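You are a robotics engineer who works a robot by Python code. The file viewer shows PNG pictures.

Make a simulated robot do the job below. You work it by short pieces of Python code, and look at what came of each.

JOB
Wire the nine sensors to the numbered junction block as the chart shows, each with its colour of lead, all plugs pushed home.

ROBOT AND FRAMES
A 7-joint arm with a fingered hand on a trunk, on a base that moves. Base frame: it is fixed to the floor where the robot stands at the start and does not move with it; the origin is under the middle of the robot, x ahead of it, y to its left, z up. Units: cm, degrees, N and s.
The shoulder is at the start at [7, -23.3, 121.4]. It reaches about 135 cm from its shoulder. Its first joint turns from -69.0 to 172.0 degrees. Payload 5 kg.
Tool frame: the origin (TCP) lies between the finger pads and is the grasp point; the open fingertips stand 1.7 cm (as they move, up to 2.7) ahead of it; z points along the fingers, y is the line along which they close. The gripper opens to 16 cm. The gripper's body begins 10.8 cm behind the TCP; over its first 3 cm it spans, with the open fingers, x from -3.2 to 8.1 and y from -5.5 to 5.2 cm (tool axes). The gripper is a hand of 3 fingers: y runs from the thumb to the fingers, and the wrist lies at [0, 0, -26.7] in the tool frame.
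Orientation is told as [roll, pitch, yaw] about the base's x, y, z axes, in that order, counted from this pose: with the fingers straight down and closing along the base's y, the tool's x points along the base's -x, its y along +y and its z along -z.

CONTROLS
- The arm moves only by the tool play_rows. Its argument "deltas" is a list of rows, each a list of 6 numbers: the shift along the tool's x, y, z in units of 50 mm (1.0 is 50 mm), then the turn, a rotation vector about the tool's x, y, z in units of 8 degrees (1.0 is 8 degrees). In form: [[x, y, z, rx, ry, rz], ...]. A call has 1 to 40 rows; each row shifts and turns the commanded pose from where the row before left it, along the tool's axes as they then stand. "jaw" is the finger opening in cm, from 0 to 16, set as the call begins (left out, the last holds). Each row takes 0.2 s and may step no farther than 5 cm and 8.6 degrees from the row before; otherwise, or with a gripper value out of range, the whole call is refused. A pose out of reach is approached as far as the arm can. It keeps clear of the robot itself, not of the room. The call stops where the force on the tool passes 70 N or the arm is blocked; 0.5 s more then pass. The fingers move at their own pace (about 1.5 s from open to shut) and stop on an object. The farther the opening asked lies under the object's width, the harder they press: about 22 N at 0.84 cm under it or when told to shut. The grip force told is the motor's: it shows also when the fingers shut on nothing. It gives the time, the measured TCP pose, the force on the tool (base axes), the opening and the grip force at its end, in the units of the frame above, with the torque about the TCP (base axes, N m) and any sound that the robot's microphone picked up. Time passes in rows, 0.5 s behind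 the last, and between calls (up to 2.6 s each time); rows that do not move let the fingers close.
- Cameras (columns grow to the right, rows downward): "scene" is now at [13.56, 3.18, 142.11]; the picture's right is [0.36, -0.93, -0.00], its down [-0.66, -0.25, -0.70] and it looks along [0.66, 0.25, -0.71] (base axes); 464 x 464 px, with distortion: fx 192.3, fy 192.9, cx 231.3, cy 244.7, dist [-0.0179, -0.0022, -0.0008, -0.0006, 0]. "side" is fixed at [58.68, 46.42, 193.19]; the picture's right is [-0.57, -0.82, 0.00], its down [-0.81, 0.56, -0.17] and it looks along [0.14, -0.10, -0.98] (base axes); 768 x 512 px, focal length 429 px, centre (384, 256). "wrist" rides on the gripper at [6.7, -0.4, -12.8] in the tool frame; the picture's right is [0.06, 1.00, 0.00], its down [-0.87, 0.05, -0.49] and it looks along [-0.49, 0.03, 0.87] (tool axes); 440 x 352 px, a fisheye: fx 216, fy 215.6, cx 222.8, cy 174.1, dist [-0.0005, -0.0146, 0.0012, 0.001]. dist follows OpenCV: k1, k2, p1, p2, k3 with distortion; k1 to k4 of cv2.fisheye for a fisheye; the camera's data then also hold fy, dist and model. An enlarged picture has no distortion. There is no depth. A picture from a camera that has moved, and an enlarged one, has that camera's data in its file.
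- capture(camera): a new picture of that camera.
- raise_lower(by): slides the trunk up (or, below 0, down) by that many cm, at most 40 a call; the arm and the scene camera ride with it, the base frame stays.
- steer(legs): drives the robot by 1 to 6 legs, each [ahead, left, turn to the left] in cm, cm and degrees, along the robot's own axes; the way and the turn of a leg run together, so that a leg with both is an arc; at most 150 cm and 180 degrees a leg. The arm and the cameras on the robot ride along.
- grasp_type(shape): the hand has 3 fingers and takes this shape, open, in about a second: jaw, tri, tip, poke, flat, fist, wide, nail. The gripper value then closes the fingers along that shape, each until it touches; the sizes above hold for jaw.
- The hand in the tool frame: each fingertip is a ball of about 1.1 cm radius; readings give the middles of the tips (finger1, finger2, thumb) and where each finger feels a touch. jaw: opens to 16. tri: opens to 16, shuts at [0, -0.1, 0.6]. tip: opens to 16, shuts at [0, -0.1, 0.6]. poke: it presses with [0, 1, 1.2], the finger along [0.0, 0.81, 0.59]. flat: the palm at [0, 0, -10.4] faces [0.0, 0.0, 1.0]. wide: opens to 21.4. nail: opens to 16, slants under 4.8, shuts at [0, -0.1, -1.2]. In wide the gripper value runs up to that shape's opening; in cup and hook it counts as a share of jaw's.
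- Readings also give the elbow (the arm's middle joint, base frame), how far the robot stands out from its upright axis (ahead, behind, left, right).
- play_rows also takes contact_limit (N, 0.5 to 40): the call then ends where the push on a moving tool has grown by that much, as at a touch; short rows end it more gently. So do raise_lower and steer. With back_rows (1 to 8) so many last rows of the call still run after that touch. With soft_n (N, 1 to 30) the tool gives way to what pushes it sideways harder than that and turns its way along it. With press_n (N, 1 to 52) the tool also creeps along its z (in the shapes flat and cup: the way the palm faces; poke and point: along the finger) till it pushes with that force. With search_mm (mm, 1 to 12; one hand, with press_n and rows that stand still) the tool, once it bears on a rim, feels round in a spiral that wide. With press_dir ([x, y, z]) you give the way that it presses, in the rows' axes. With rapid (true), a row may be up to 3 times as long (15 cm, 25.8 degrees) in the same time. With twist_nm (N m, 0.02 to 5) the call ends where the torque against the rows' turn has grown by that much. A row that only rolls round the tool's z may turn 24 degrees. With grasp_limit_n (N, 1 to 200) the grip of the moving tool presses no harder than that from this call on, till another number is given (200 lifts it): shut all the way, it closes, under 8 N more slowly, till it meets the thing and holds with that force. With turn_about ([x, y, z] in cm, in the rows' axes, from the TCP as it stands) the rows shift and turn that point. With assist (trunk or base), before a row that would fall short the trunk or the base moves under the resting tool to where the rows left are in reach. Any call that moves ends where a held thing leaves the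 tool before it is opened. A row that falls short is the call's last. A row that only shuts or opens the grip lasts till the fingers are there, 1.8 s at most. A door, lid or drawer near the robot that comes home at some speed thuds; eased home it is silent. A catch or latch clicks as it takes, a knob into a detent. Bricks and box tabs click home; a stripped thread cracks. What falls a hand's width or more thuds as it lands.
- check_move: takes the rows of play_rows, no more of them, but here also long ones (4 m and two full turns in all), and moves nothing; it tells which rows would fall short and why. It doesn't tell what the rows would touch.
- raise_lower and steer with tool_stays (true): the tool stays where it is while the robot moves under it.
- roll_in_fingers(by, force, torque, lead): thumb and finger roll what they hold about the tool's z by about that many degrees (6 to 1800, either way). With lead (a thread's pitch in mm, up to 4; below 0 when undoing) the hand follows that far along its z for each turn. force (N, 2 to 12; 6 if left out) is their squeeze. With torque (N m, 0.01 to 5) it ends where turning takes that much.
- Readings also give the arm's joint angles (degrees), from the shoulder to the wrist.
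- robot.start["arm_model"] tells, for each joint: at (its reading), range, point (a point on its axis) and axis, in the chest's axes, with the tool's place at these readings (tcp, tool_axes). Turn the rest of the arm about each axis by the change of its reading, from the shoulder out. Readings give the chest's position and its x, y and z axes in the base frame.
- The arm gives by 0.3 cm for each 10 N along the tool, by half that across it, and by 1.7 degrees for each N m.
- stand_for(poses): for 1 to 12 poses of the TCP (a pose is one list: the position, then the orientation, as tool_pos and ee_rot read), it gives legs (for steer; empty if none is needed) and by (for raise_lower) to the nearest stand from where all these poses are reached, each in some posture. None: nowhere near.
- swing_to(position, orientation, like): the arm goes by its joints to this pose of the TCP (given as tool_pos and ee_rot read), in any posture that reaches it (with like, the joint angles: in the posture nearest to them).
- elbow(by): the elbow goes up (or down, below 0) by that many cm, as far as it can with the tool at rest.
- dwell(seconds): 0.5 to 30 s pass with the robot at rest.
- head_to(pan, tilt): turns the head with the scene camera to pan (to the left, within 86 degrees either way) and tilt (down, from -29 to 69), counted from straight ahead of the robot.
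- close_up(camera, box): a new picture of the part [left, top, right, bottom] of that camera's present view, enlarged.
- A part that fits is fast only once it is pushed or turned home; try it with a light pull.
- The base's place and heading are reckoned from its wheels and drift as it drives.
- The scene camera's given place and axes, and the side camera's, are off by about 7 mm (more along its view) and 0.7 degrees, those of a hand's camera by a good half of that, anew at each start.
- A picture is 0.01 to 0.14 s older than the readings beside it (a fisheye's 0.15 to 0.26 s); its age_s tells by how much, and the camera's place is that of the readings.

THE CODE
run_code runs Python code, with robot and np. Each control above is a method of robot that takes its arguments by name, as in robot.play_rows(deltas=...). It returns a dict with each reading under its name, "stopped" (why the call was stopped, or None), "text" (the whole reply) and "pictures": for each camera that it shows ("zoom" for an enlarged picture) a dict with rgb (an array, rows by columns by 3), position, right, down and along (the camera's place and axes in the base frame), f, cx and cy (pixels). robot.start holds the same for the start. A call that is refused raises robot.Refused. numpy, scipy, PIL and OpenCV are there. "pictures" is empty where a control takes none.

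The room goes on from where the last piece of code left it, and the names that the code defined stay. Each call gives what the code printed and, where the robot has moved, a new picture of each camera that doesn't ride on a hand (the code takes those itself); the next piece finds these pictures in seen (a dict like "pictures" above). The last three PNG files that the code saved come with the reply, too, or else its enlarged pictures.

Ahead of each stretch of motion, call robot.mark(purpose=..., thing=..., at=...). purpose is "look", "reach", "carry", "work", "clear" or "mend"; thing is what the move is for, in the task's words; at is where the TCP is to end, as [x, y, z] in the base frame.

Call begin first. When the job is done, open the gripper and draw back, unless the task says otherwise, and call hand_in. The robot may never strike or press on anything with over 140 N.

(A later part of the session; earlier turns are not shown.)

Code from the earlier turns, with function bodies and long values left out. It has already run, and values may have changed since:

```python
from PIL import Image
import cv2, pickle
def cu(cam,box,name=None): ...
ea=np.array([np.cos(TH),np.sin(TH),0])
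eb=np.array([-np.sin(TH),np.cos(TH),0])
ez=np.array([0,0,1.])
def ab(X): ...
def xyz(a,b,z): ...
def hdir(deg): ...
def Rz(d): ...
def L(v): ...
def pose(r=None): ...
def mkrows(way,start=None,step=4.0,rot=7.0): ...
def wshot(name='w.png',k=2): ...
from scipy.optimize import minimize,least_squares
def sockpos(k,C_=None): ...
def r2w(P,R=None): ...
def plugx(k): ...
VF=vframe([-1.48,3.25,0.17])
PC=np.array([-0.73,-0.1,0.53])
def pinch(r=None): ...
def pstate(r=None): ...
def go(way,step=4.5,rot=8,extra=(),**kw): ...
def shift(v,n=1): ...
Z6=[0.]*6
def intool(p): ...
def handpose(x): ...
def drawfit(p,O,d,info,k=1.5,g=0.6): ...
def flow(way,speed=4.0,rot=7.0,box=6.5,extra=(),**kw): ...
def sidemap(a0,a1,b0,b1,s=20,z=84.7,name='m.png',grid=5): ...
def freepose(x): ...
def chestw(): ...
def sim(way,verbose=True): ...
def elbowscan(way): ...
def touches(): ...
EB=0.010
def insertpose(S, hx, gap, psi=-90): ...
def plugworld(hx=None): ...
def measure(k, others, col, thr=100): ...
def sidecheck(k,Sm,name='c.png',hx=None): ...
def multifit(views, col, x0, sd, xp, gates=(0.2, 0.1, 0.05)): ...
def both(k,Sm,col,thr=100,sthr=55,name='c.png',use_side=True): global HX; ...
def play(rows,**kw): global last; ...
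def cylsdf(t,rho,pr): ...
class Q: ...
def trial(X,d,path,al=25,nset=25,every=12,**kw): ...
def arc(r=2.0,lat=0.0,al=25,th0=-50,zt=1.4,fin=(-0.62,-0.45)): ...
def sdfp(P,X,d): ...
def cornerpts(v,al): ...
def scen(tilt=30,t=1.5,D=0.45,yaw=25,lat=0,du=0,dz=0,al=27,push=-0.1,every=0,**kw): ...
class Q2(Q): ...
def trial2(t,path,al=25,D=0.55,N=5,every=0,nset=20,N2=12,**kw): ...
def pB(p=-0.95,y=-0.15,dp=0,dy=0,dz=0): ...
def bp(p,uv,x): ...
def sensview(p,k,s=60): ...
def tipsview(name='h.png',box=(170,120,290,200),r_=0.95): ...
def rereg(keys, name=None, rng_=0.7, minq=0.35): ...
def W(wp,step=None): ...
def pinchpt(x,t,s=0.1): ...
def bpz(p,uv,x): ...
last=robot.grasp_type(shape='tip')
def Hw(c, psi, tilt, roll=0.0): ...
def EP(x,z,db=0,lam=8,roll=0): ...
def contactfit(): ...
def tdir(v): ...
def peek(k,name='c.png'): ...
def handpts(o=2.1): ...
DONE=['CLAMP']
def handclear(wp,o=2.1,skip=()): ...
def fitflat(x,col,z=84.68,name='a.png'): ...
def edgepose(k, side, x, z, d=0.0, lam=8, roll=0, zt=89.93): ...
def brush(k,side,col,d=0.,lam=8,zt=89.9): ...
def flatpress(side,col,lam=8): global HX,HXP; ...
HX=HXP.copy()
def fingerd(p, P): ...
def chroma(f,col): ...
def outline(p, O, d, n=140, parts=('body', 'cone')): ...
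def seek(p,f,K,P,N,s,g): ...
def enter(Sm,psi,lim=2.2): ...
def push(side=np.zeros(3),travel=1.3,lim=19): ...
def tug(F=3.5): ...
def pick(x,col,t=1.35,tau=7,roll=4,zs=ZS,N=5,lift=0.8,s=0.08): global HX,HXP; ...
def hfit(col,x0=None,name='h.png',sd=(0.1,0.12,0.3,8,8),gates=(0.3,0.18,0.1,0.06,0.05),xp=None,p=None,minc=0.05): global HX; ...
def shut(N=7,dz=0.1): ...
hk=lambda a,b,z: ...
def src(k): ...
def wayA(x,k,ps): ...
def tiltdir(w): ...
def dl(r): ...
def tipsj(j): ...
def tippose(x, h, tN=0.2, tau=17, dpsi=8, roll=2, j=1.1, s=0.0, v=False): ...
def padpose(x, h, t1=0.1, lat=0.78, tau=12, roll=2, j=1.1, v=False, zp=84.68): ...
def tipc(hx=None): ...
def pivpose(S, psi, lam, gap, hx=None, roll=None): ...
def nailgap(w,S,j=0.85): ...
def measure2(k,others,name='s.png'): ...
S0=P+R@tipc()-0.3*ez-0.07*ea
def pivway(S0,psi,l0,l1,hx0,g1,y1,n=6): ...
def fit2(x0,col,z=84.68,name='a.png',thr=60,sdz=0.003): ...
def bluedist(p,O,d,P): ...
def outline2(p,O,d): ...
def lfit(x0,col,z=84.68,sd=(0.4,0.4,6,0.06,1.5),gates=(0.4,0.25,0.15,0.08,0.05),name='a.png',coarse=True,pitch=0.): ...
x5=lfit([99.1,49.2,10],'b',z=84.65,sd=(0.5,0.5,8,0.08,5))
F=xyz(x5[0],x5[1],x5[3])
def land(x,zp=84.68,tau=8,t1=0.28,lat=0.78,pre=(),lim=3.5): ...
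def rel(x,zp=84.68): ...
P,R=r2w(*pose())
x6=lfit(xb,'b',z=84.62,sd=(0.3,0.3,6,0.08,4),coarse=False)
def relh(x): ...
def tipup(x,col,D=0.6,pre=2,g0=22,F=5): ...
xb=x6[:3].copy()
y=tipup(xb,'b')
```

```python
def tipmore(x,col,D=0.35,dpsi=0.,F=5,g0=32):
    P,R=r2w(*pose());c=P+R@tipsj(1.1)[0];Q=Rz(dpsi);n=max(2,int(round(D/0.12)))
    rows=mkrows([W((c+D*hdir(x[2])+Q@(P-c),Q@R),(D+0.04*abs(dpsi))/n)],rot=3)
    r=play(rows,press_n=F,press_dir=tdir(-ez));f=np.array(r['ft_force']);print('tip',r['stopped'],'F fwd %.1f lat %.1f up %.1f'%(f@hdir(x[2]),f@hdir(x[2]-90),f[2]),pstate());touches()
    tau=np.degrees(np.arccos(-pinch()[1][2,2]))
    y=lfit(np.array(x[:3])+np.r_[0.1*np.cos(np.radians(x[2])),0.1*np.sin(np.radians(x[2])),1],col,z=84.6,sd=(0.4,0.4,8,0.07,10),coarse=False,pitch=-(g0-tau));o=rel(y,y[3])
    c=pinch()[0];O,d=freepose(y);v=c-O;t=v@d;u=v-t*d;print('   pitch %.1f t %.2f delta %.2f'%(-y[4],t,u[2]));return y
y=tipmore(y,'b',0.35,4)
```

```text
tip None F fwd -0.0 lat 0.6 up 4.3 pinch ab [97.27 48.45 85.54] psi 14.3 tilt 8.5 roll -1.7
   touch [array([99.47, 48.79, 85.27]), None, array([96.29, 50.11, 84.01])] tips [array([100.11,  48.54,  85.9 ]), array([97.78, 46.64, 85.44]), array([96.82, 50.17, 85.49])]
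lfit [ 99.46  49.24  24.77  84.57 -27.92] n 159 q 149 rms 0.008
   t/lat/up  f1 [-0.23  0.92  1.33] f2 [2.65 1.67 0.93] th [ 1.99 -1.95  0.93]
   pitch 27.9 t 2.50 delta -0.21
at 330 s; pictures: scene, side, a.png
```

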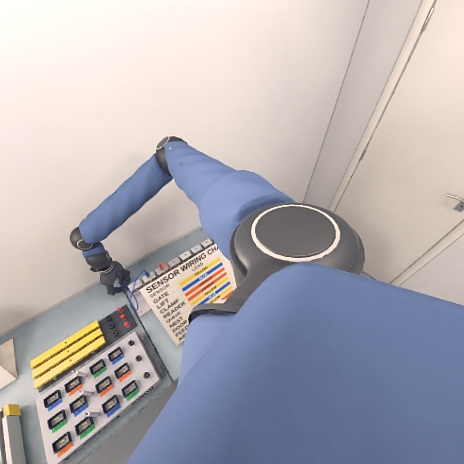

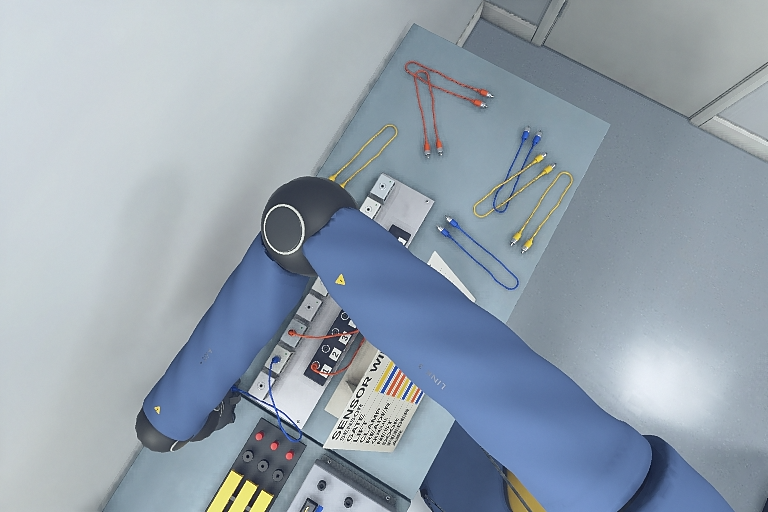

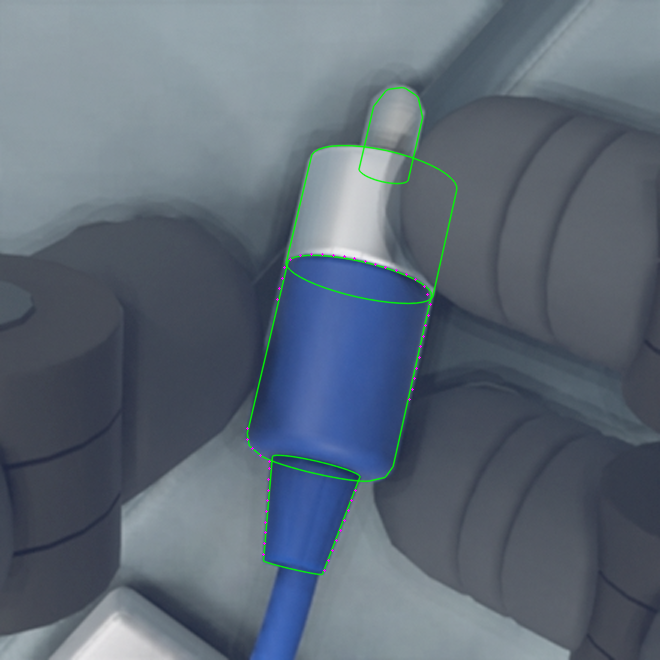

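```python
def hprior():
    # height of the plug's axis over the pinch centre, from the two touch normals
    d=dl(last);T=np.array(last['fingertips']);m=(T[1]+T[2])/2
    if d is None: return None
    up=VF@np.array([np.sin(np.radians(HX[3])),0,-np.cos(np.radians(HX[3]))]);return 1.7*((d[4]+d[5])/2)@up+(m-PC)@up
def grab(y,col,N=5):
    global HX
    c=pinch()[0];O,d=freepose(y);v=c-O;t=v@d;dz=(v-t*d)[2];tau=np.degrees(np.arccos(-pinch()[1][2,2]))
    r=play([Z6]*4,jaw=0,grasp_limit_n=N);print('shut',r['ft_force'],r['opening'],r['grip_force']);contactfit()
    if dl(r) is None: return False
    r=play(shift(1.0*ez,2));print('lift',r['ft_force'],r['opening'],r['grip_force'],pstate());contactfit()
    if dl(r) is None: return False
    HX=np.array([-dz,0.2,t,tau-y[4],-11.]);print('h by sight %.2f, by touch %.2f'%(HX[0],hprior()));HX[0]=(HX[0]+hprior())/2
    hfit(col,sd=(0.06,0.2,0.3,8,8));return True
ok=grab(y,'b')
S=sockpos('P5')
way=[Hw((97.3,48.5,91),10,6,0),Hw((94,46,99),-15,0,0),Hw((87,34,102),-55,-10,0),Hw((83.5,20,99),-85,-24,0),pivpose(S,-90,30,3),pivpose(S,-90,31,1.0)]
print(sim(way));print([handclear(w,0.9) for w in way[-3:]+[pivpose(S,-90,31,0)]]);print(nailgap(pivpose(S,-90,31,0),S))
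```

```text
shut [0.9, -0.8, 2.1] 0.8 4.9
   contacts: r 0.86 0.92 delta 8 centre [-0.69  0.05  0.36] off [ 0.07  0.04 -0.22] dir [-0.94 -0.21 -0.25] tipdist 3.30
lift [-0.3, 0.5, -0.1] 0.79 5.0 pinch ab [97.04 48.49 86.51] psi 14.4 tilt 8.5 roll -1.7
   contacts: r 0.86 1.03 delta 13 centre [-0.64  0.15  0.26] off [ 0.16  0.11 -0.34] dir [-0.91 -0.21 -0.36] tipdist 3.30
h by sight 0.21, by touch 0.35
hfit [ 0.27  0.27  2.49 42.78 -9.91] tip [1.84 0.62 2.58] n 128 front 71 rms 0.009 bias 0.000 sd [0.05 0.02 0.02 1.57 0.62]
    [98. 49. 92.] [  85.   43. -112.   95.  -65.  -13. -136.] m 19 chart 19.7 wall 9.4
    [ 95.  46. 100.] [  88.   48. -107.  100.  -75.   -4. -110.] m 9 chart 18.3 wall 9.4
    [ 88.  33. 102.] [  87.   67. -103.  112.  -72.    2.  -78.] m 9 chart 12.5 wall 9.8
    [84. 19. 99.] [  79.   90. -104.  115.  -52.    8.  -70.] m 15 chart 7.6 wall 13.8
    [83. 16. 94.] [  74.   90. -109.  106.  -43.   20.  -67.] m 33 chart 8.3 wall 18.2
    [83. 15. 92.] [  73.   89. -110.  104.  -40.   21.  -68.] m 37 chart 9.7 wall 18.2
(9.062012555919955, 7.616092664405196, 9.400232952700676, 0.006999468689481129)
['sens 8.7 block 9.5 wall 20.5 table 12.9 plug 10.1 CLAMP', 'sens 4.2 block 3.9 wall 19.1 table 7.3 plug 12.6 CLAMP', 'sens 2.8 block 1.9 wall 19.1 table 5.3 plug 12.4 CLAMP', 'sens 2.0 block 0.9 wall 19.1 table 4.3 plug 12.3 CLAMP']
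[1.06, 0.56, 0.88]
at 332 s; pictures: scene, side, h.png
```

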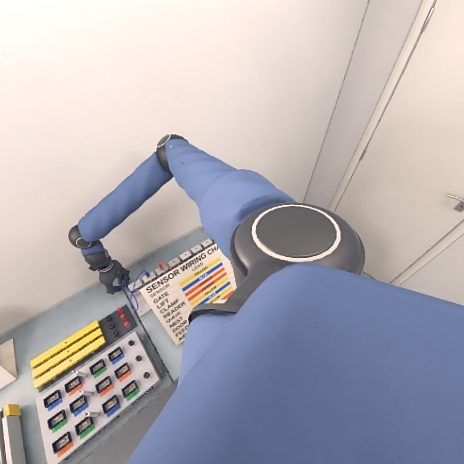

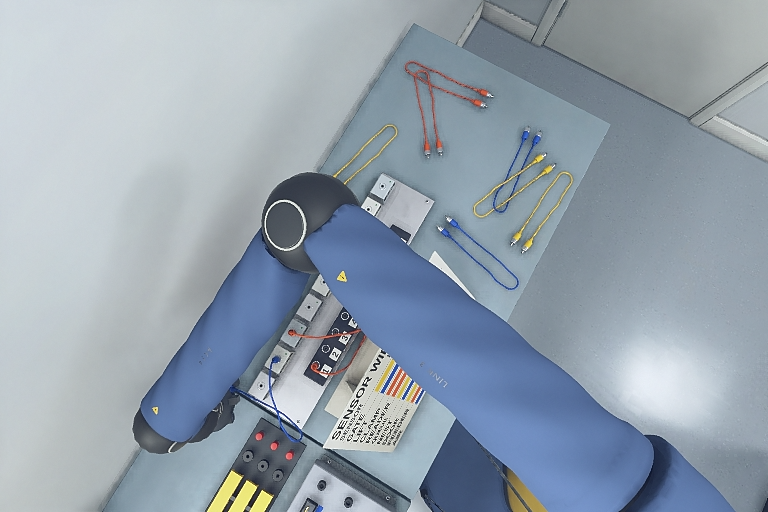

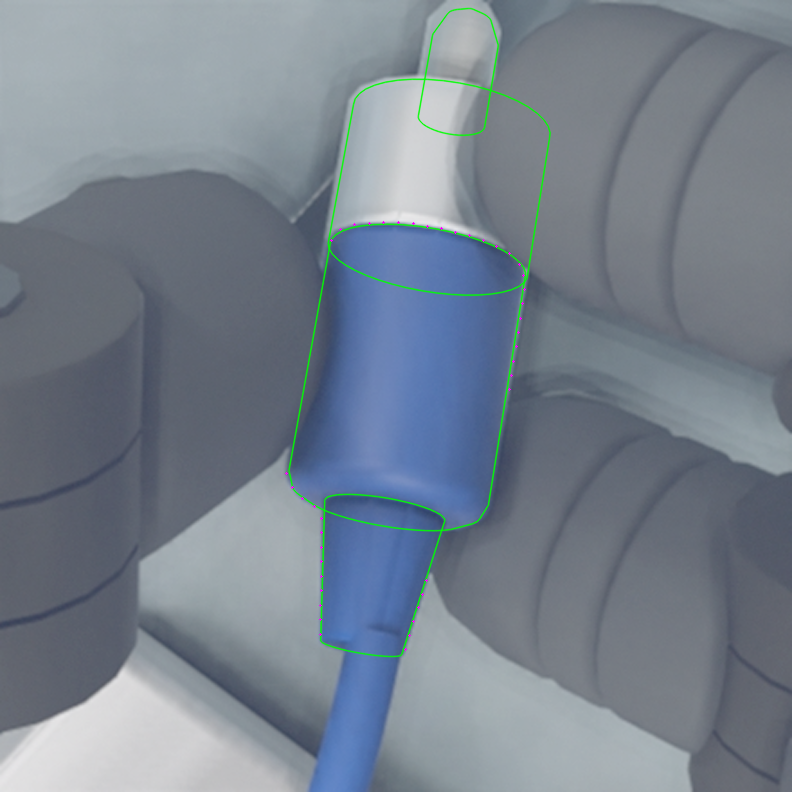

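```python
robot.mark(purpose='carry',thing='blue plug for port 5',at=L(W(pivpose(S,-90,30,0))[0]))
flow([W(w,3.0) for w in way[:-1]]+[W(way[-1],1.2)],rot=6.5,box=3);contactfit()
hfit('b',sd=(0.05,0.2,0.3,12,8));wshot()
Sm=measure2('P5',['P6','P7','P8','P4','QUEUE','NEST'])
```

```text
rows 24
t 337.1 stopped: None
  tool_pos [69.65, 48.21, 91.52] | ee_rot [-1.5, -33.3, 135.2] | ft_force [-1.0, 0.3, 0.3] | torque [-0.02, -0.01, -0.07] | opening 0.78 | grip_force 4.9 | fingertips [[1.57, 1.61, 0.59], [-1.45, 1.46, 0.66], [-0.01, -1.51, 0.51]] | joint angles [72.2, 88.3, -109.4, 104.1, -40.4, 21.3, -67.9] | elbow [65.05, 3.93, 148.75]
  * touch [[1.21, 0.89, 1.1], [-1.18, 0.68, 0.39], [-0.21, -0.45, 0.45]]
  * joints allow a turn about the tool's z of [240.0, -100.0]
   pinch ab [83.44 16.31 91.48] psi -92.7 tilt -31.4 roll 9.7 elbow ab [ 61. -23. 149.] chart 9.8 wall 18.1
   contacts: r 0.87 1.08 delta 11 centre [-0.65  0.15  0.29] off [ 0.14  0.11 -0.3 ] dir [-0.91 -0.19 -0.36] tipdist 3.30
hfit [  0.27   0.28   2.49  45.38 -10.08] tip [1.75 0.57 2.7 ] n 127 front 71 rms 0.010 bias -0.002 sd [0.05 0.02 0.02 1.77 0.72]
   P5 off [-0.09 -0.04] q 0.67
   P6 off [-0.1   0.01] q 0.67
   P7 off [-0.11  0.04] q 0.73
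   P4 off [-0.08 -0.08] q 0.13
   QUEUE off [-0.15 -0.09] q 0.40
   NEST off [-0.21  0.01] q 0.60
socket shift [-0.33  0.09 -0.14] rot [-0.02 -0.31  0.  ] sd [0.01 0.01 0.01] px 2.8 ['P5', 'P6', 'P7', 'QUEUE', 'NEST']
pin end - socket [ 0.6  -0.02  1.03]
at 337 s; pictures: scene, side, h.png, w.png, s.png
```

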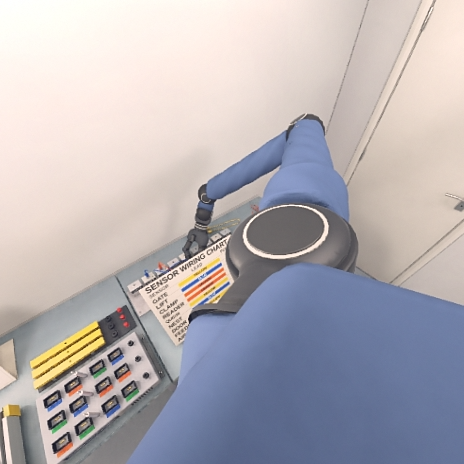

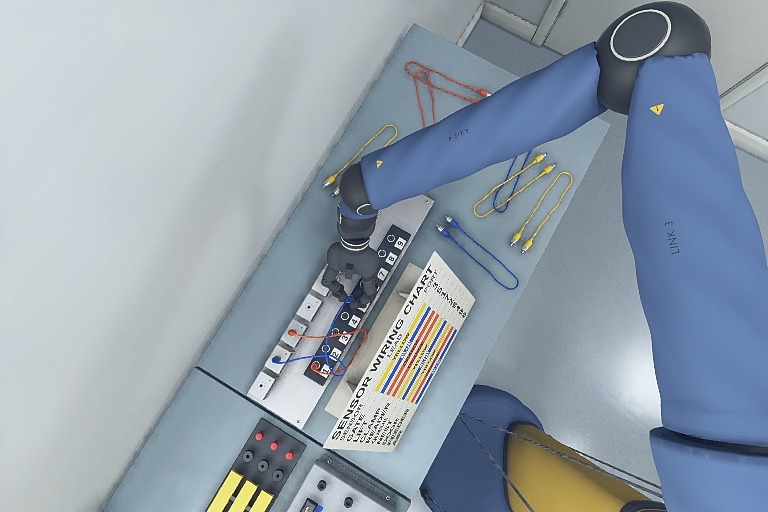

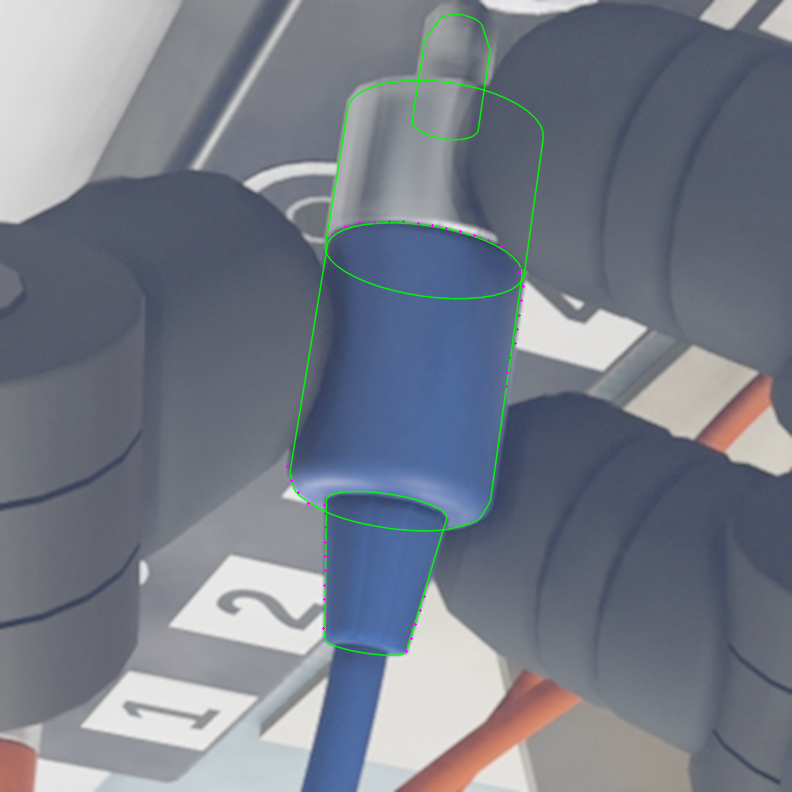

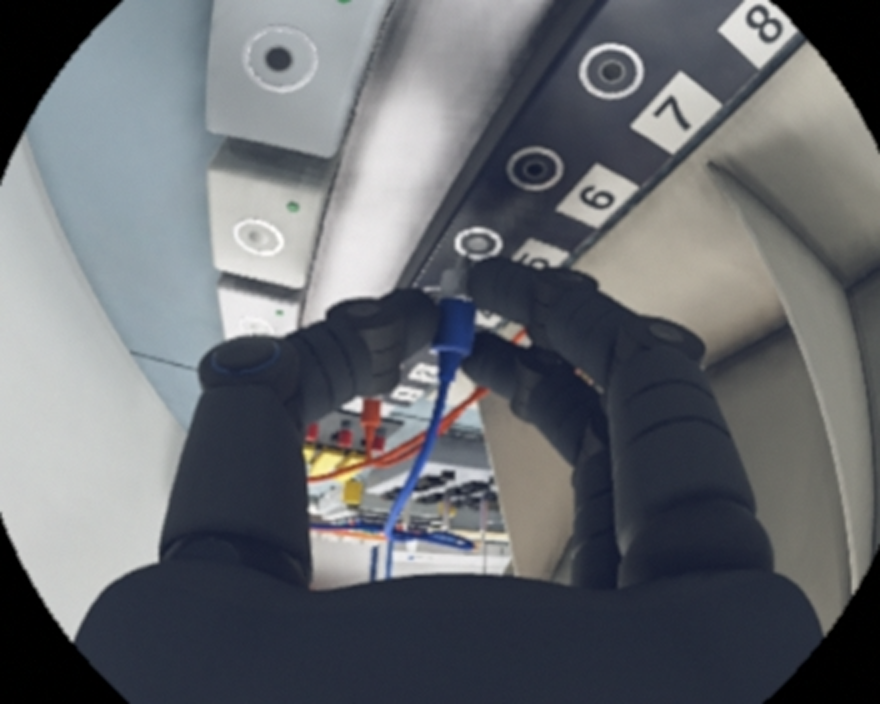

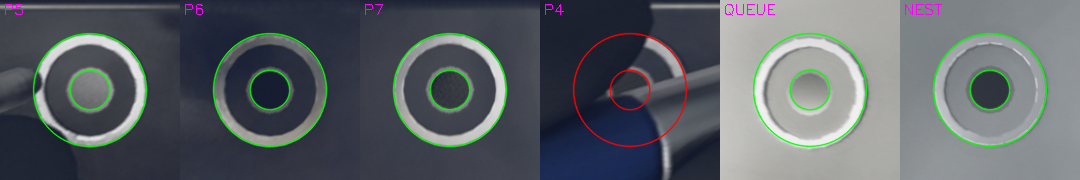

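```python
def plugsd(hx,X):
    O,d=handpose(hx);t=(X-O)@d;r=np.linalg.norm(X-O-t*d)-0.73;return np.hypot(max(r,0),max(-t,0)) if t<0 else r
def hfit3(col,x0=None,name='h.png',sd=(0.06,0.2,0.3,8,8),gates=(0.3,0.18,0.1,0.06,0.05),j=0.85):
    # as hfit, with the three pads as further measures
    global HX
    p=intool(cu('wrist',[188,122,268,202]));x=np.array(HX if x0 is None else x0,float);xp=x.copy();sd=np.array(sd,float)
    f=cv2.GaussianBlur(p['rgb'].astype(np.float32),(0,0),0.7);K=cv2.GaussianBlur(chroma(f,col),(0,0),1.0);T=np.array(last['fingertips']);tc=last.get('touch') or [None]*3
    T1=(T[0]+tipsj(j)[0])/2
    for g in gates:
        O,d=handpose(x);P0,N,s=outline2(p,O,d);P,con,outk=seek(p,f,K,P0,N,s,g);use=(con>0.05)&(fingerd(p,P)>0.03)&(fingerd(p,P0)>0.0)&(np.linalg.norm(P-P0,axis=1)<(g+0.02)*s)
        def raw(y): return bluedist(p,*handpose(y),P[use])/s-EB-y[5]
        def res(y):
            e=raw(y)/0.05;c=[] if tc[0] is None else [(plugsd(y,T1)-0.9)/0.04,plugsd(y,np.array(tc[0]))/0.07]
            return np.r_[e/(1+(e/(g/0.06))**2)**0.3,(y[:5]-xp)/sd,y[5]/0.008,c]
        r_=least_squares(res,np.r_[x,0],x_scale=np.r_[sd,0.01]);x=r_.x[:5]
    HX=x;O,d=handpose(x);print('hfit3',x,'tip',O-0.9*d,'n',int(use.sum()),'rms %.3f'%np.sqrt((raw(r_.x)**2).mean()),'f1 gap %.2f'%(plugsd(x,T1)-0.9),'touch %s'%(None if tc[0] is None else round(plugsd(x,np.array(tc[0])),2)))
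    if name: Image.fromarray(drawfit(p,O,d,dict(P=P[use],eq=use[use]),k=1.8,g=0.55)).save(name)
    return x
print(plugsd(HX,np.array(last['fingertips'][0])),plugsd([-0.06,0.2,2.46,31.2,-12.3],np.array([1.55,1.4,0.62])))
hfit3('b',x0=[0.28,0.25,2.5,40,-10]);P,R=r2w(*pose());print(ab(P+R@tipc()-Sm)-[0,0,0.3])
```

```text
1.103603492604625 0.840802283466926
hfit3 [  0.3    0.27   2.51  40.91 -11.67] tip [1.95 0.56 2.47] n 129 rms 0.012 f1 gap 0.01 touch 0.02
[ 0.7  -0.27  1.1 ]
at 337 s; pictures: h.png
```

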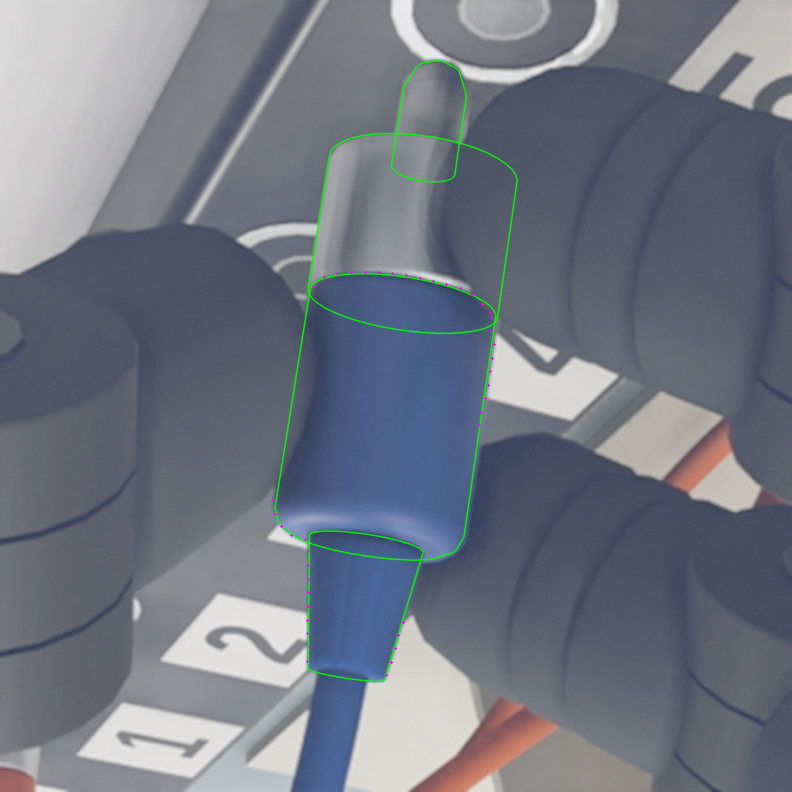

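```python
def seat(k,Sm,psi,lam,others,col):
    P,R=r2w(*pose())
    if np.linalg.norm((P+R@tipc()-Sm)[:2])>0.3:
        go([W(pivpose(Sm,psi,lam,0.6),0.4)],rot=2.5);Sm=measure2(k,others,name=None)
    go([W(pivpose(Sm,psi,lam,0.35),0.25),W(pivpose(Sm,psi,lam,0.2),0.15),W(pivpose(Sm,psi,lam,-0.6),0.13)],rot=2.5,contact_limit=2.2);touches()
    P,R=r2w(*pose());e=ab(P+R@tipc()-Sm)-[0,0,0.3];print('pin end - socket',e)
    cu('wrist',[205,105,261,161],'a.png');return Sm
robot.mark(purpose='work',thing='blue plug into port 5',at=L(W(insertpose(Sm,[0,0.1,2.0,82,0],-0.9,-90))[0]))
Sm=seat('P5',Sm,-90,31,['P6','P7','NEST'],'b')
```

```text
t 338.3 stopped: None
  tool_pos [68.71, 48.19, 91.01] | ee_rot [0.0, -34.4, 133.3] | ft_force [0.4, 0.2, -0.7] | torque [-0.02, -0.01, 0.03] | opening 0.78 | grip_force 4.4 | fingertips [[1.57, 1.61, 0.59], [-1.45, 1.46, 0.66], [-0.01, -1.51, 0.51]] | joint angles [71.3, 88.2, -109.7, 104.2, -39.4, 22.1, -66.4] | elbow [65.26, 4.11, 149.15]
  * touch [[1.21, 0.95, 1.09], [-1.26, 0.67, 0.39], [-0.18, -0.44, 0.49]]
  * joints allow a turn about the tool's z of [230.0, -100.0]
   pinch ab [82.6  16.69 90.99] psi -93.6 tilt -32.1 roll 11.2 elbow ab [ 61. -23. 149.] chart 9.3 wall 18.6
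   P5 off [-0.12  0.06] q 0.67
   P6 off [-0.12  0.07] q 0.63
   P7 off [-0.12  0.09] q 0.72
   NEST off [-0.21  0.06] q 0.58
socket shift [-0.38  0.29 -0.06] rot [ 0.22 -0.13  0.04] sd [0.01 0.01 0.01] px 1.1 ['P5', 'P6', 'P7', 'NEST']
pin end - socket [-0.2  -0.05  0.52]
t 340.6 stopped: stopped in row 9: the force on the tool changed by as much as was asked; the commanded pose now lies on the row's line, as far along as the tool got
  tool_pos [68.87, 48.29, 90.49] | ee_rot [0.3, -33.5, 133.8] | ft_force [0.9, -0.5, -0.8] | torque [-0.06, -0.07, -0.01] | opening 0.78 | grip_force 5.0 | fingertips [[1.49, 1.54, 0.55], [-1.45, 1.46, 0.66], [-0.01, -1.51, 0.51]] | joint angles [70.9, 87.3, -109.6, 103.7, -39.6, 21.5, -66.6] | elbow [65.71, 4.72, 148.42]
  * touch [[1.12, 0.81, 1.08], [-1.12, 0.72, 0.28], [-0.11, -0.48, 0.62]]
  * joints allow a turn about the tool's z of [240.0, -100.0]
  * stopped in row 9 the force on the tool changed by as much as was asked; the commanded pose now lies on the row's line, as far along as the tool got
   pinch ab [82.77 16.71 90.45] psi -93.2 tilt -31.1 roll 11.1 elbow ab [ 62. -22. 148.] chart 9.7 wall 18.2
   touch [array([82.31, 15.24, 88.97]), array([81.94, 16.62, 90.88]), array([83.28, 16.39, 90.03])] tips [array([81.82, 14.43, 89.22]), array([81.08, 16.84, 90.75]), array([84.31, 16.59, 90.06])]
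pin end - socket [-0.01 -0.08  0.01]
at 341 s; pictures: scene, side, a.png
```

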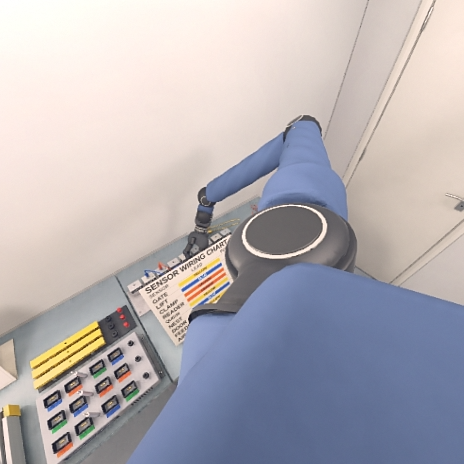

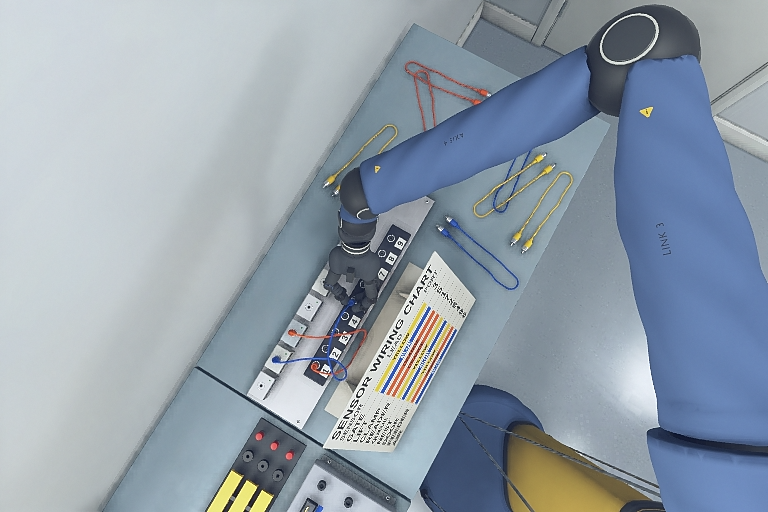

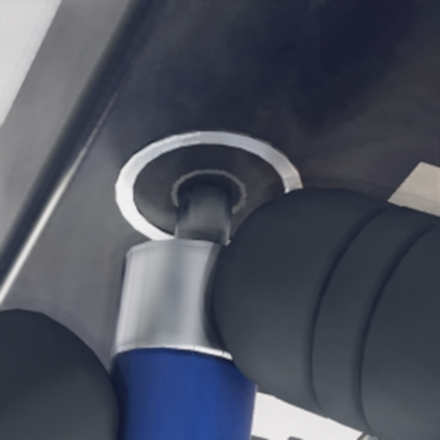

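```python
def standup(psi,lam,col,lam1=27,F=2.3,N=4.5):
    global S0
    P,R=r2w(*pose());S0=P+R@tipc()-0.3*ez
    way,hx=pivway(S0,psi,lam,lam1,HX.copy(),90-lam1,HX[4]/2,n=5)
    rows=[Z6]*3+mkrows([W(w,0.4) for w in way],step=0.4,rot=4)
    r=play(rows,press_n=F,press_dir=tdir(-ez),grasp_limit_n=N);print('standup',r['stopped'],ab(np.array(r['ft_force'])),r['opening'],pstate());contactfit()
    hfit(col,x0=hx,sd=(0.08,0.2,0.3,12,8));P,R=r2w(*pose());e=ab(P+R@tipc()-S0)-[0,0,0.3];print('pin end - S0',e,'lean',np.degrees(ab(plugworld()[1])[:2]));return e
def straighten(psi,lam1,col,lam2=7,F=1.5):
    P,R=r2w(*pose());S1=P+R@tipc()-0.3*ez;S1[:2]=(S1[:2]+S0[:2])/2
    way,hx=pivway(S1,psi,lam1,lam2,HX.copy(),90-lam2,0,n=5)
    r=play(mkrows([W(w,0.4) for w in way],step=0.4,rot=5),press_n=F,press_dir=tiltdir(way[2]));print('straighten',r['stopped'],ab(np.array(r['ft_force'])),r['opening'],pstate());contactfit()
    hfit(col,x0=hx,sd=(0.1,0.2,0.3,12,8));P,R=r2w(*pose());ln=np.degrees(ab(plugworld()[1])[:2]);print('pin end - S0',ab(P+R@tipc()-S0)-[0,0,0.3],'lean',ln);return ln
e=standup(-90,31,'b');cu('wrist',[195,110,261,176],'a.png');pass
```

```text
standup None [0.48 0.55 0.6 ] 0.81 pinch ab [82.67 15.9  90.45] psi -90.4 tilt -27.5 roll 5.9
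   contacts: r 0.86 1.00 delta 22 centre [-0.29  0.24  0.37] off [ 0.57  0.07 -0.2 ] dir [-0.44  0.12 -0.89] tipdist 3.25
hfit [  0.31   0.29   2.37  63.77 -10.54] tip [1.   0.2  3.26] n 100 front 54 rms 0.009 bias -0.001 sd [0.06 0.03 0.06 2.9  1.53]
pin end - S0 [ 0.11  0.16 -0.13] lean [-4.68 -1.08]
at 343 s; pictures: scene, side, h.png, a.png
```

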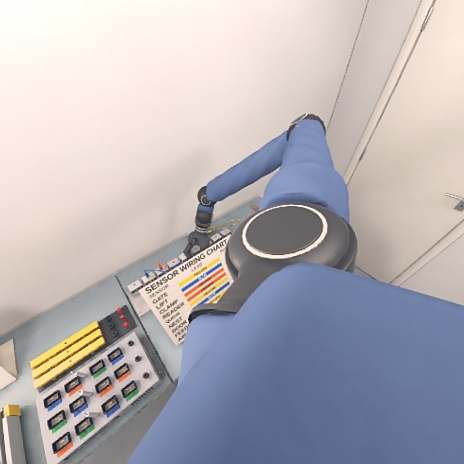

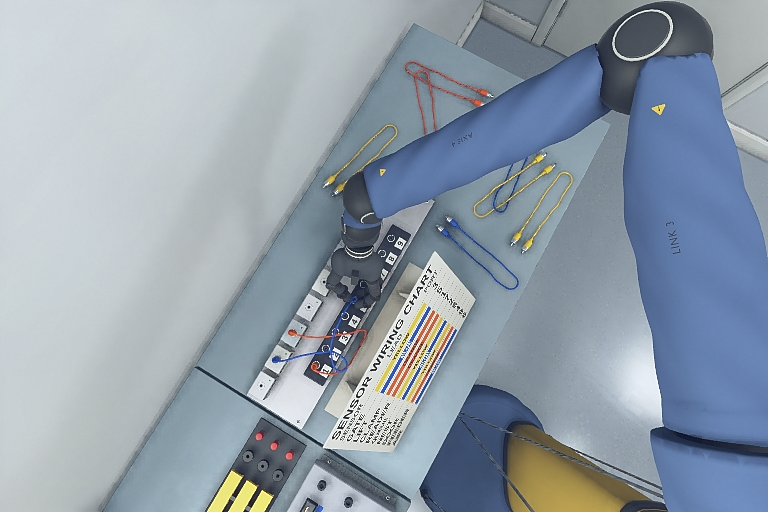

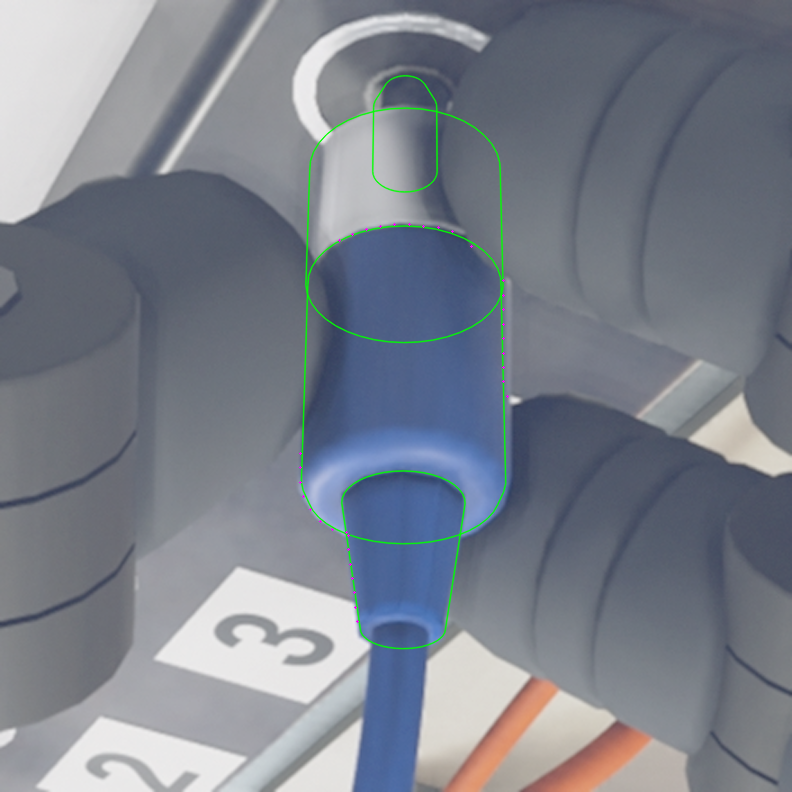

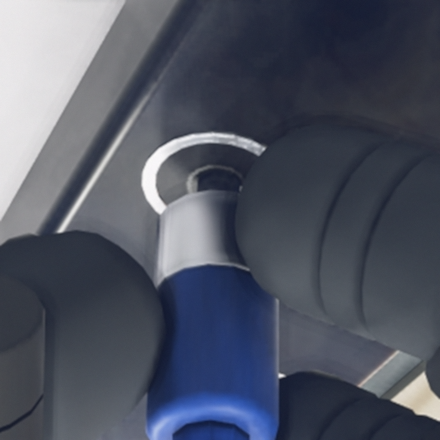

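```python
print(hprior());hfit('b',x0=[0.52,0.25,2.4,64,-10],sd=(0.06,0.2,0.3,12,8));P,R=r2w(*pose());print(ab(P+R@tipc()-S0),np.degrees(ab(plugworld()[1])[:2]))
def pivway(S0,psi,l0,l1,hx0,g1,y1,n=6,h1=None):
    out=[];h1=hx0[0] if h1 is None else h1
    for s in np.linspace(0,1,n+1)[1:]:
        hx=hx0.copy();hx[3]=hx0[3]+(g1-hx0[3])*s;hx[4]=hx0[4]+(y1-hx0[4])*s;hx[1]=hx0[1]+(0.2-hx0[1])*s;hx[0]=hx0[0]+(h1-hx0[0])*s
        out.append(pivpose(S0,psi,l0+(l1-l0)*s,0,hx))
    return out,hx
def straighten(psi,lam1,col,lam2=6,F=1.5):
    P,R=r2w(*pose());S1=P+R@tipc()-0.3*ez
    way,hx=pivway(S1,psi,lam1,lam2,HX.copy(),90-lam2,0,n=5,h1=float(np.clip(HX[0]*1.35,-0.6,0.8)))
    r=play(mkrows([W(w,0.4) for w in way],step=0.4,rot=5),press_n=F,press_dir=tiltdir(way[2]));print('straighten',r['stopped'],ab(np.array(r['ft_force'])),r['opening'],pstate());touches();contactfit()
    HX[:]=hx;h=hprior();hx[0]=hx[0] if h is None else (hx[0]+2*h)/3
    hfit(col,x0=hx,sd=(0.08,0.2,0.3,12,8));P,R=r2w(*pose());ln=np.degrees(ab(plugworld()[1])[:2]);print('pin end - S0',ab(P+R@tipc()-S0)-[0,0,0.3],'lean',ln);return ln
ln=straighten(-90,27,'b')
```

```text
0.5786829825023198
hfit [ 0.47  0.2   2.22 66.18 -9.2 ] tip [0.97 0.21 3.14] n 99 front 54 rms 0.007 bias -0.009 sd [0.05 0.03 0.05 2.37 1.31]
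[0.11 0.11 0.29] [-3.36 -3.46]
straighten None [0.52 0.64 1.8 ] 0.86 pinch ab [82.91 16.13 90.08] psi -89.8 tilt -6.5 roll 0.0
   touch [None, array([82.1 , 15.91, 90.12]), array([83.54, 15.8 , 90.19])] tips [array([82.47, 13.5 , 89.74]), array([81.24, 16.26, 90.08]), array([84.49, 16.07, 90.02])]
   contacts: r 0.93 1.01 delta 20 centre [-0.32  0.21  0.33] off [ 0.53  0.06 -0.24] dir [-0.35 -0.2  -0.91] tipdist 3.25
hfit [ 0.46  0.23  2.11 76.51 -2.11] tip [0.32 0.36 3.35] n 98 front 61 rms 0.011 bias -0.011 sd [0.06 0.03 0.09 1.57 0.88]
pin end - S0 [ 0.26 -0.14 -0.19] lean [-2.12  7.01]
at 344 s; pictures: scene, side, h.png
```

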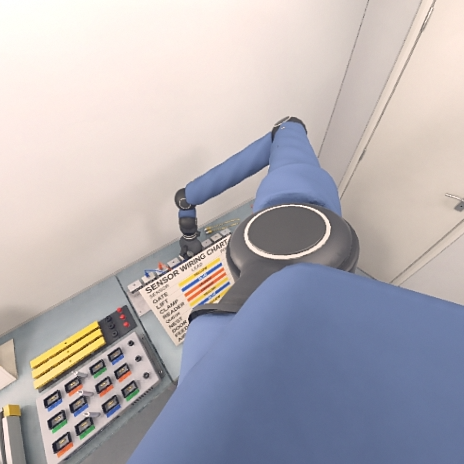

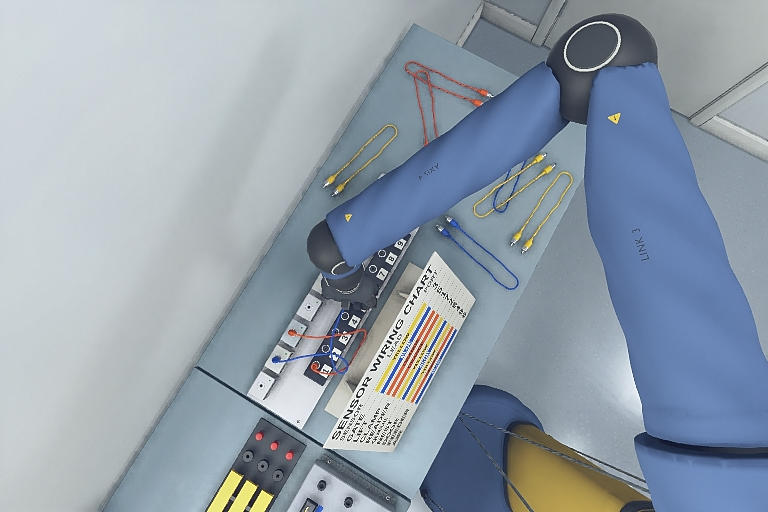

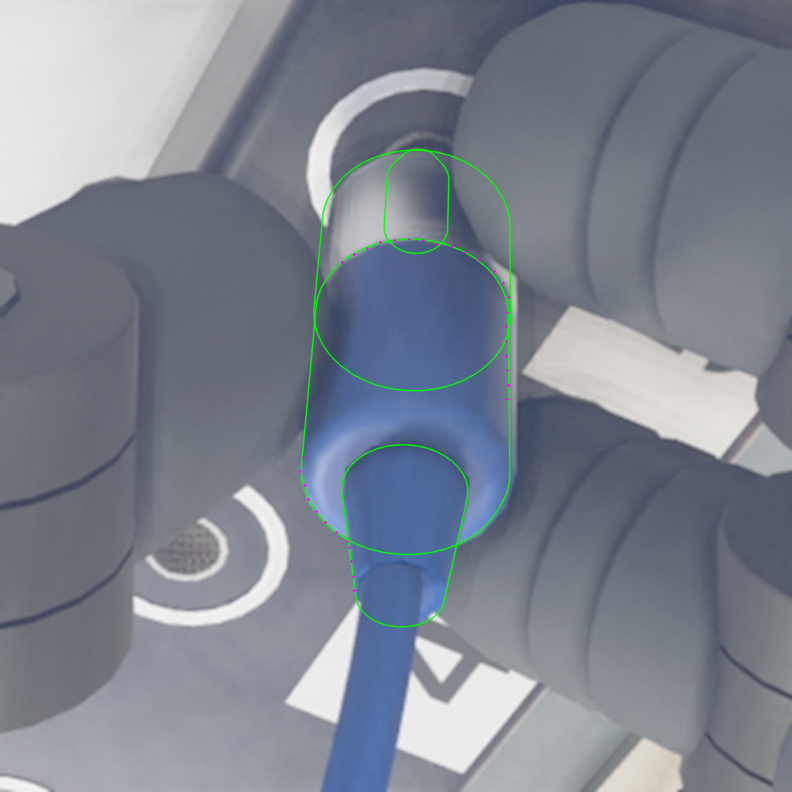

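```python
ok=push(side=0.08*ea-0.22*eb,travel=1.5);touches()
def tug(F=3.0):
    P0=pose()[0].copy();r=play(shift((max(last['ft_force'][2],0)/17+F/25)*ez,2)+[Z6,Z6]);print('pull: force',ab(np.array(r['mean force'])),'up %.2f'%(pose()[0][2]-P0[2]),'heard',r.get('heard'));return r['mean force'][2]
if ok: tug()
hfit('b',sd=(0.2,0.2,0.3,12,8));P,R=r2w(*pose());print('pin end - S0',ab(P+R@tipc()-S0)-[0,0,0.3],'lean',np.degrees(ab(plugworld()[1])[:2]))
```

```text
push: heard snap stopped None force [-0.1   3.58 15.6 ] down 1.06 pinch ab [83.21 16.2  89.02] psi -89.7 tilt -6.5 roll 0.1 opening 0.55
   touch [None, array([82.16, 15.84, 89.04]), array([83.49, 15.68, 89.05])] tips [array([83.73, 14.  , 89.23]), array([81.54, 16.33, 89.02]), array([84.3 , 15.85, 89.13])]
pull: force [ 1.39  3.   -6.95] up 0.48 heard None
hfit [ 0.63  0.48  2.13 83.4  -5.72] tip [0.14 0.33 3.46] n 14 front 0 rms 0.006 bias -0.000 sd [0.15 0.11 0.21 8.54 6.83]
pin end - S0 [ 0.27 -0.18 -0.85] lean [-5.62  0.16]
at 347 s; pictures: scene, side, h.png
```

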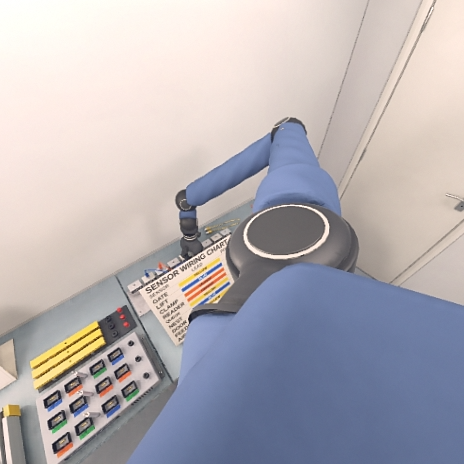

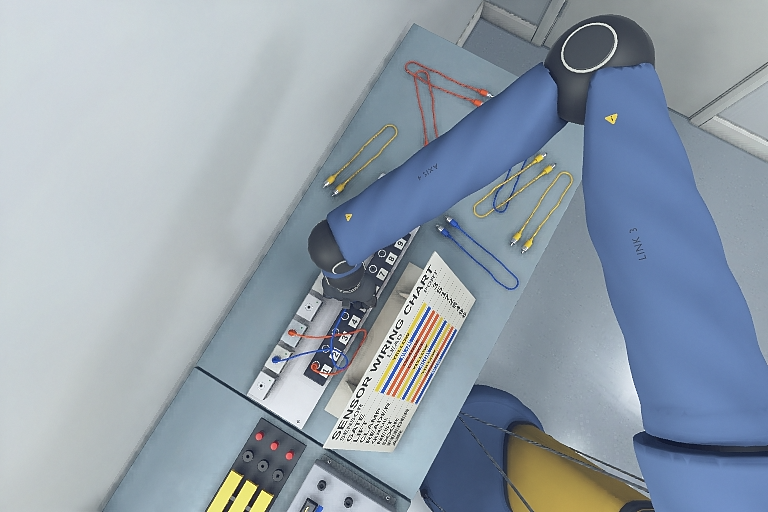

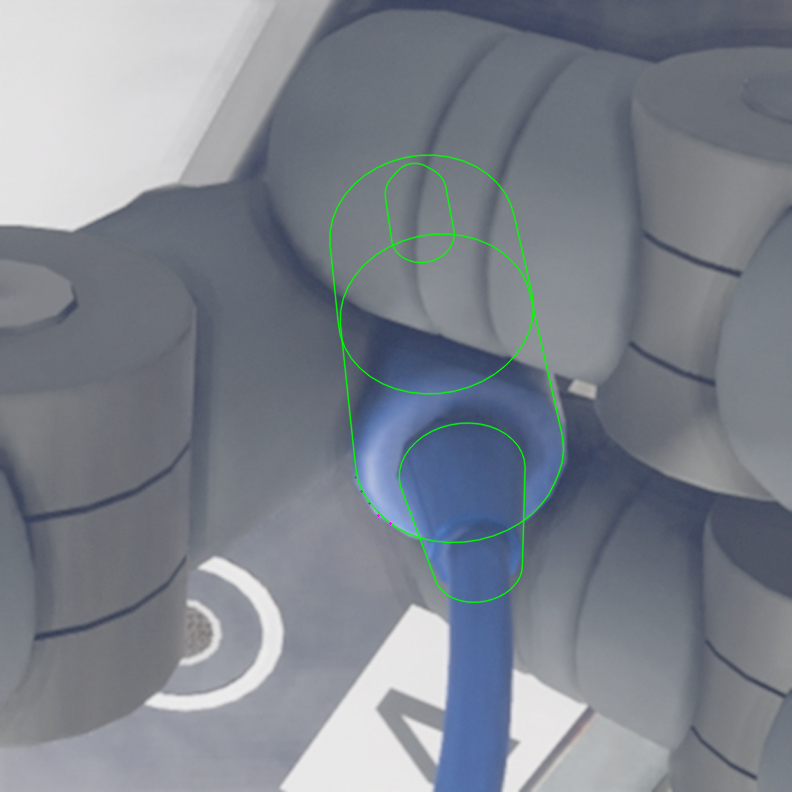

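```python
DONE.append('P5')
def tug(F=2.5):
    P0=pose()[0].copy();r=play(shift((max(last['ft_force'][2],0)/19+F/30)*ez,2)+[Z6,Z6]);print('pull: force',ab(np.array(r['mean force'])),'up %.2f'%(pose()[0][2]-P0[2]),'heard',r.get('heard'));return r['mean force'][2]
X={k:plugx(k) for k in ['yr1','yr2','yf1','yf2','ym1','ym2','bm1','bm2','bn1','bn2','od1','od2','ot1','ot2']}
def twingap(w,x,j=1.1):
    H=handpts(j);P=w[0]+H[:,:3]@w[1].T;O,d=freepose(np.r_[x[:3],84.68,0]);t=(P-O)@d;r=np.linalg.norm(P-O-t[:,None]*d,axis=1)-0.73;ax=np.maximum(np.maximum(-t,t-2.95),0)
    return (np.hypot(np.maximum(r,0),ax)-H[:,3]).min()
kw=dict(t1=0.28,lat=0.8,tau=8)
for k in X:
    o=k[:2]+('2' if k[2]=='1' else '1');w=padpose(X[k],0,**kw);print(k,X[k].round(1),'twin gap %.2f'%twingap(w,X[o]),handclear(w,1.1))
c=ab(pinch()[0]);x=X['yr2']
for sg in (1,-1):
    way=[Hw((c[0],c[1]-0.8,c[2]+5),-90,-6,0),Hw((c[0]+1,c[1]-3,c[2]+9),-90,-5,0),Hw((92,2,98),-90+sg*(55 if sg>0 else 70),0,0),Hw((99,-6,95),-90+sg*(110 if sg>0 else 140),3,0),padpose(x,5,**kw),padpose(x,0,**kw)]
    print(sg,sim(way))
tl=sidemap(85,112,-35,10,s=20,name='m.png')
```

```text
yr1 [105.5  -6.9  76. ] twin gap 0.05 sens 3.8 block 13.5 wall -0.1 table 0.9 plug 27.0 P5
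yr2 [102.2  -6.1  76. ] twin gap 0.17 sens 0.7 block 10.3 wall 3.2 table 0.9 plug 24.2 P5
yf1 [ 55.5 -18.   85. ] twin gap 0.06 sens 27.9 block 21.6 wall 49.3 table 0.9 plug 38.5 P5
yf2 [ 52.2 -17.6  84. ] twin gap 0.18 sens 31.2 block 24.3 wall 52.7 table 0.9 plug 40.3 P5
ym1 [  59.4  -43.6 -112. ] twin gap 0.41 sens 32.9 block 35.9 wall 43.1 table 0.9 plug 55.4 P5
ym2 [  55.9  -42.1 -113. ] twin gap 0.38 sens 34.4 block 36.2 wall 46.6 table 0.9 plug 55.3 P5
bm1 [ 66.5 -47.9 -83. ] twin gap -0.01 sens 30.7 block 35.8 wall 38.0 table 0.9 plug 56.4 P5
bm2 [ 63.2 -48.4 -88. ] twin gap -0.17 sens 33.0 block 37.4 wall 40.8 table 0.9 plug 57.8 P5
bn1 [ 73.8 -12.  -12. ] twin gap 0.18 sens 14.7 block 6.8 wall 33.1 table 0.9 plug 21.8 P5
bn2 [ 73.1 -15.3 -11. ] twin gap 0.05 sens 15.4 block 8.6 wall 33.8 table 0.9 plug 25.1 P5
od1 [ 86.2 -27.8 125. ] twin gap -0.05 sens 8.3 block 18.9 wall 17.9 table 0.9 plug 38.9 P5
od2 [ 83.6 -30.2 131. ] twin gap 0.10 sens 10.7 block 20.3 wall 20.0 table 0.9 plug 40.6 P5
ot1 [ 79.8 -48.1 186. ] twin gap 0.16 sens 26.7 block 35.3 wall 21.0 table 0.9 plug 55.7 P5
ot2 [ 79.8 -51.5 185. ] twin gap 0.24 sens 30.0 block 38.8 wall 21.0 table 0.9 plug 59.2 P5
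    [83. 14. 95.] [  76.   86. -103.  116.  -62.   -7.  -60.] m 22 chart 6.8 wall 19.3
    [84. 12. 99.] [  79.   88. -101.  116.  -68.   -5.  -61.] m 16 chart 7.2 wall 18.7
    [93.  2. 99.] [  80.   87. -101.  102.  -73.   -6. -127.] m 11 chart 8.9 wall 11.0
    [100.  -6.  96.] [  79.   87. -103.   91.  -63.   -5. -193.] m -21 chart 16.7 wall 7.5
    [101.  -8.  91.] [  76.   86. -107.   82.  -54.    8. -250.] m -78 chart 21.9 wall 5.6
    [101.  -8.  86.] [  73.   83. -109.   79.  -47.    9. -249.] m -77 chart 22.4 wall 5.6
1 (-77.61626549562985, 6.777126508296373, 5.631975975589654, 0.002123073163542462)
    [83. 14. 95.] [  76.   86. -103.  116.  -62.   -7.  -60.] m 22 chart 6.8 wall 19.3
    [84. 12. 99.] [  79.   88. -101.  116.  -68.   -5.  -61.] m 16 chart 7.2 wall 18.7
    [91.  2. 99.] [  79.   90. -101.  104.  -68.   -3.   -4.] m 16 chart 8.3 wall 13.0
    [98. -6. 96.] [  78.   88. -102.   89.  -63.    3.   54.] m 16 chart 15.2 wall 7.3
    [101.  -8.  91.] [  73.   86. -103.   82.  -54.    8.  110.] m 22 chart 22.2 wall 5.6
    [101.  -8.  86.] [  70.   83. -106.   79.  -48.    9.  111.] m 33 chart 22.4 wall 5.6
-1 (15.673202987250427, 6.777126508296373, 5.631832054246033, 0.002123073163542462)
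at 347 s; pictures: m.png
```

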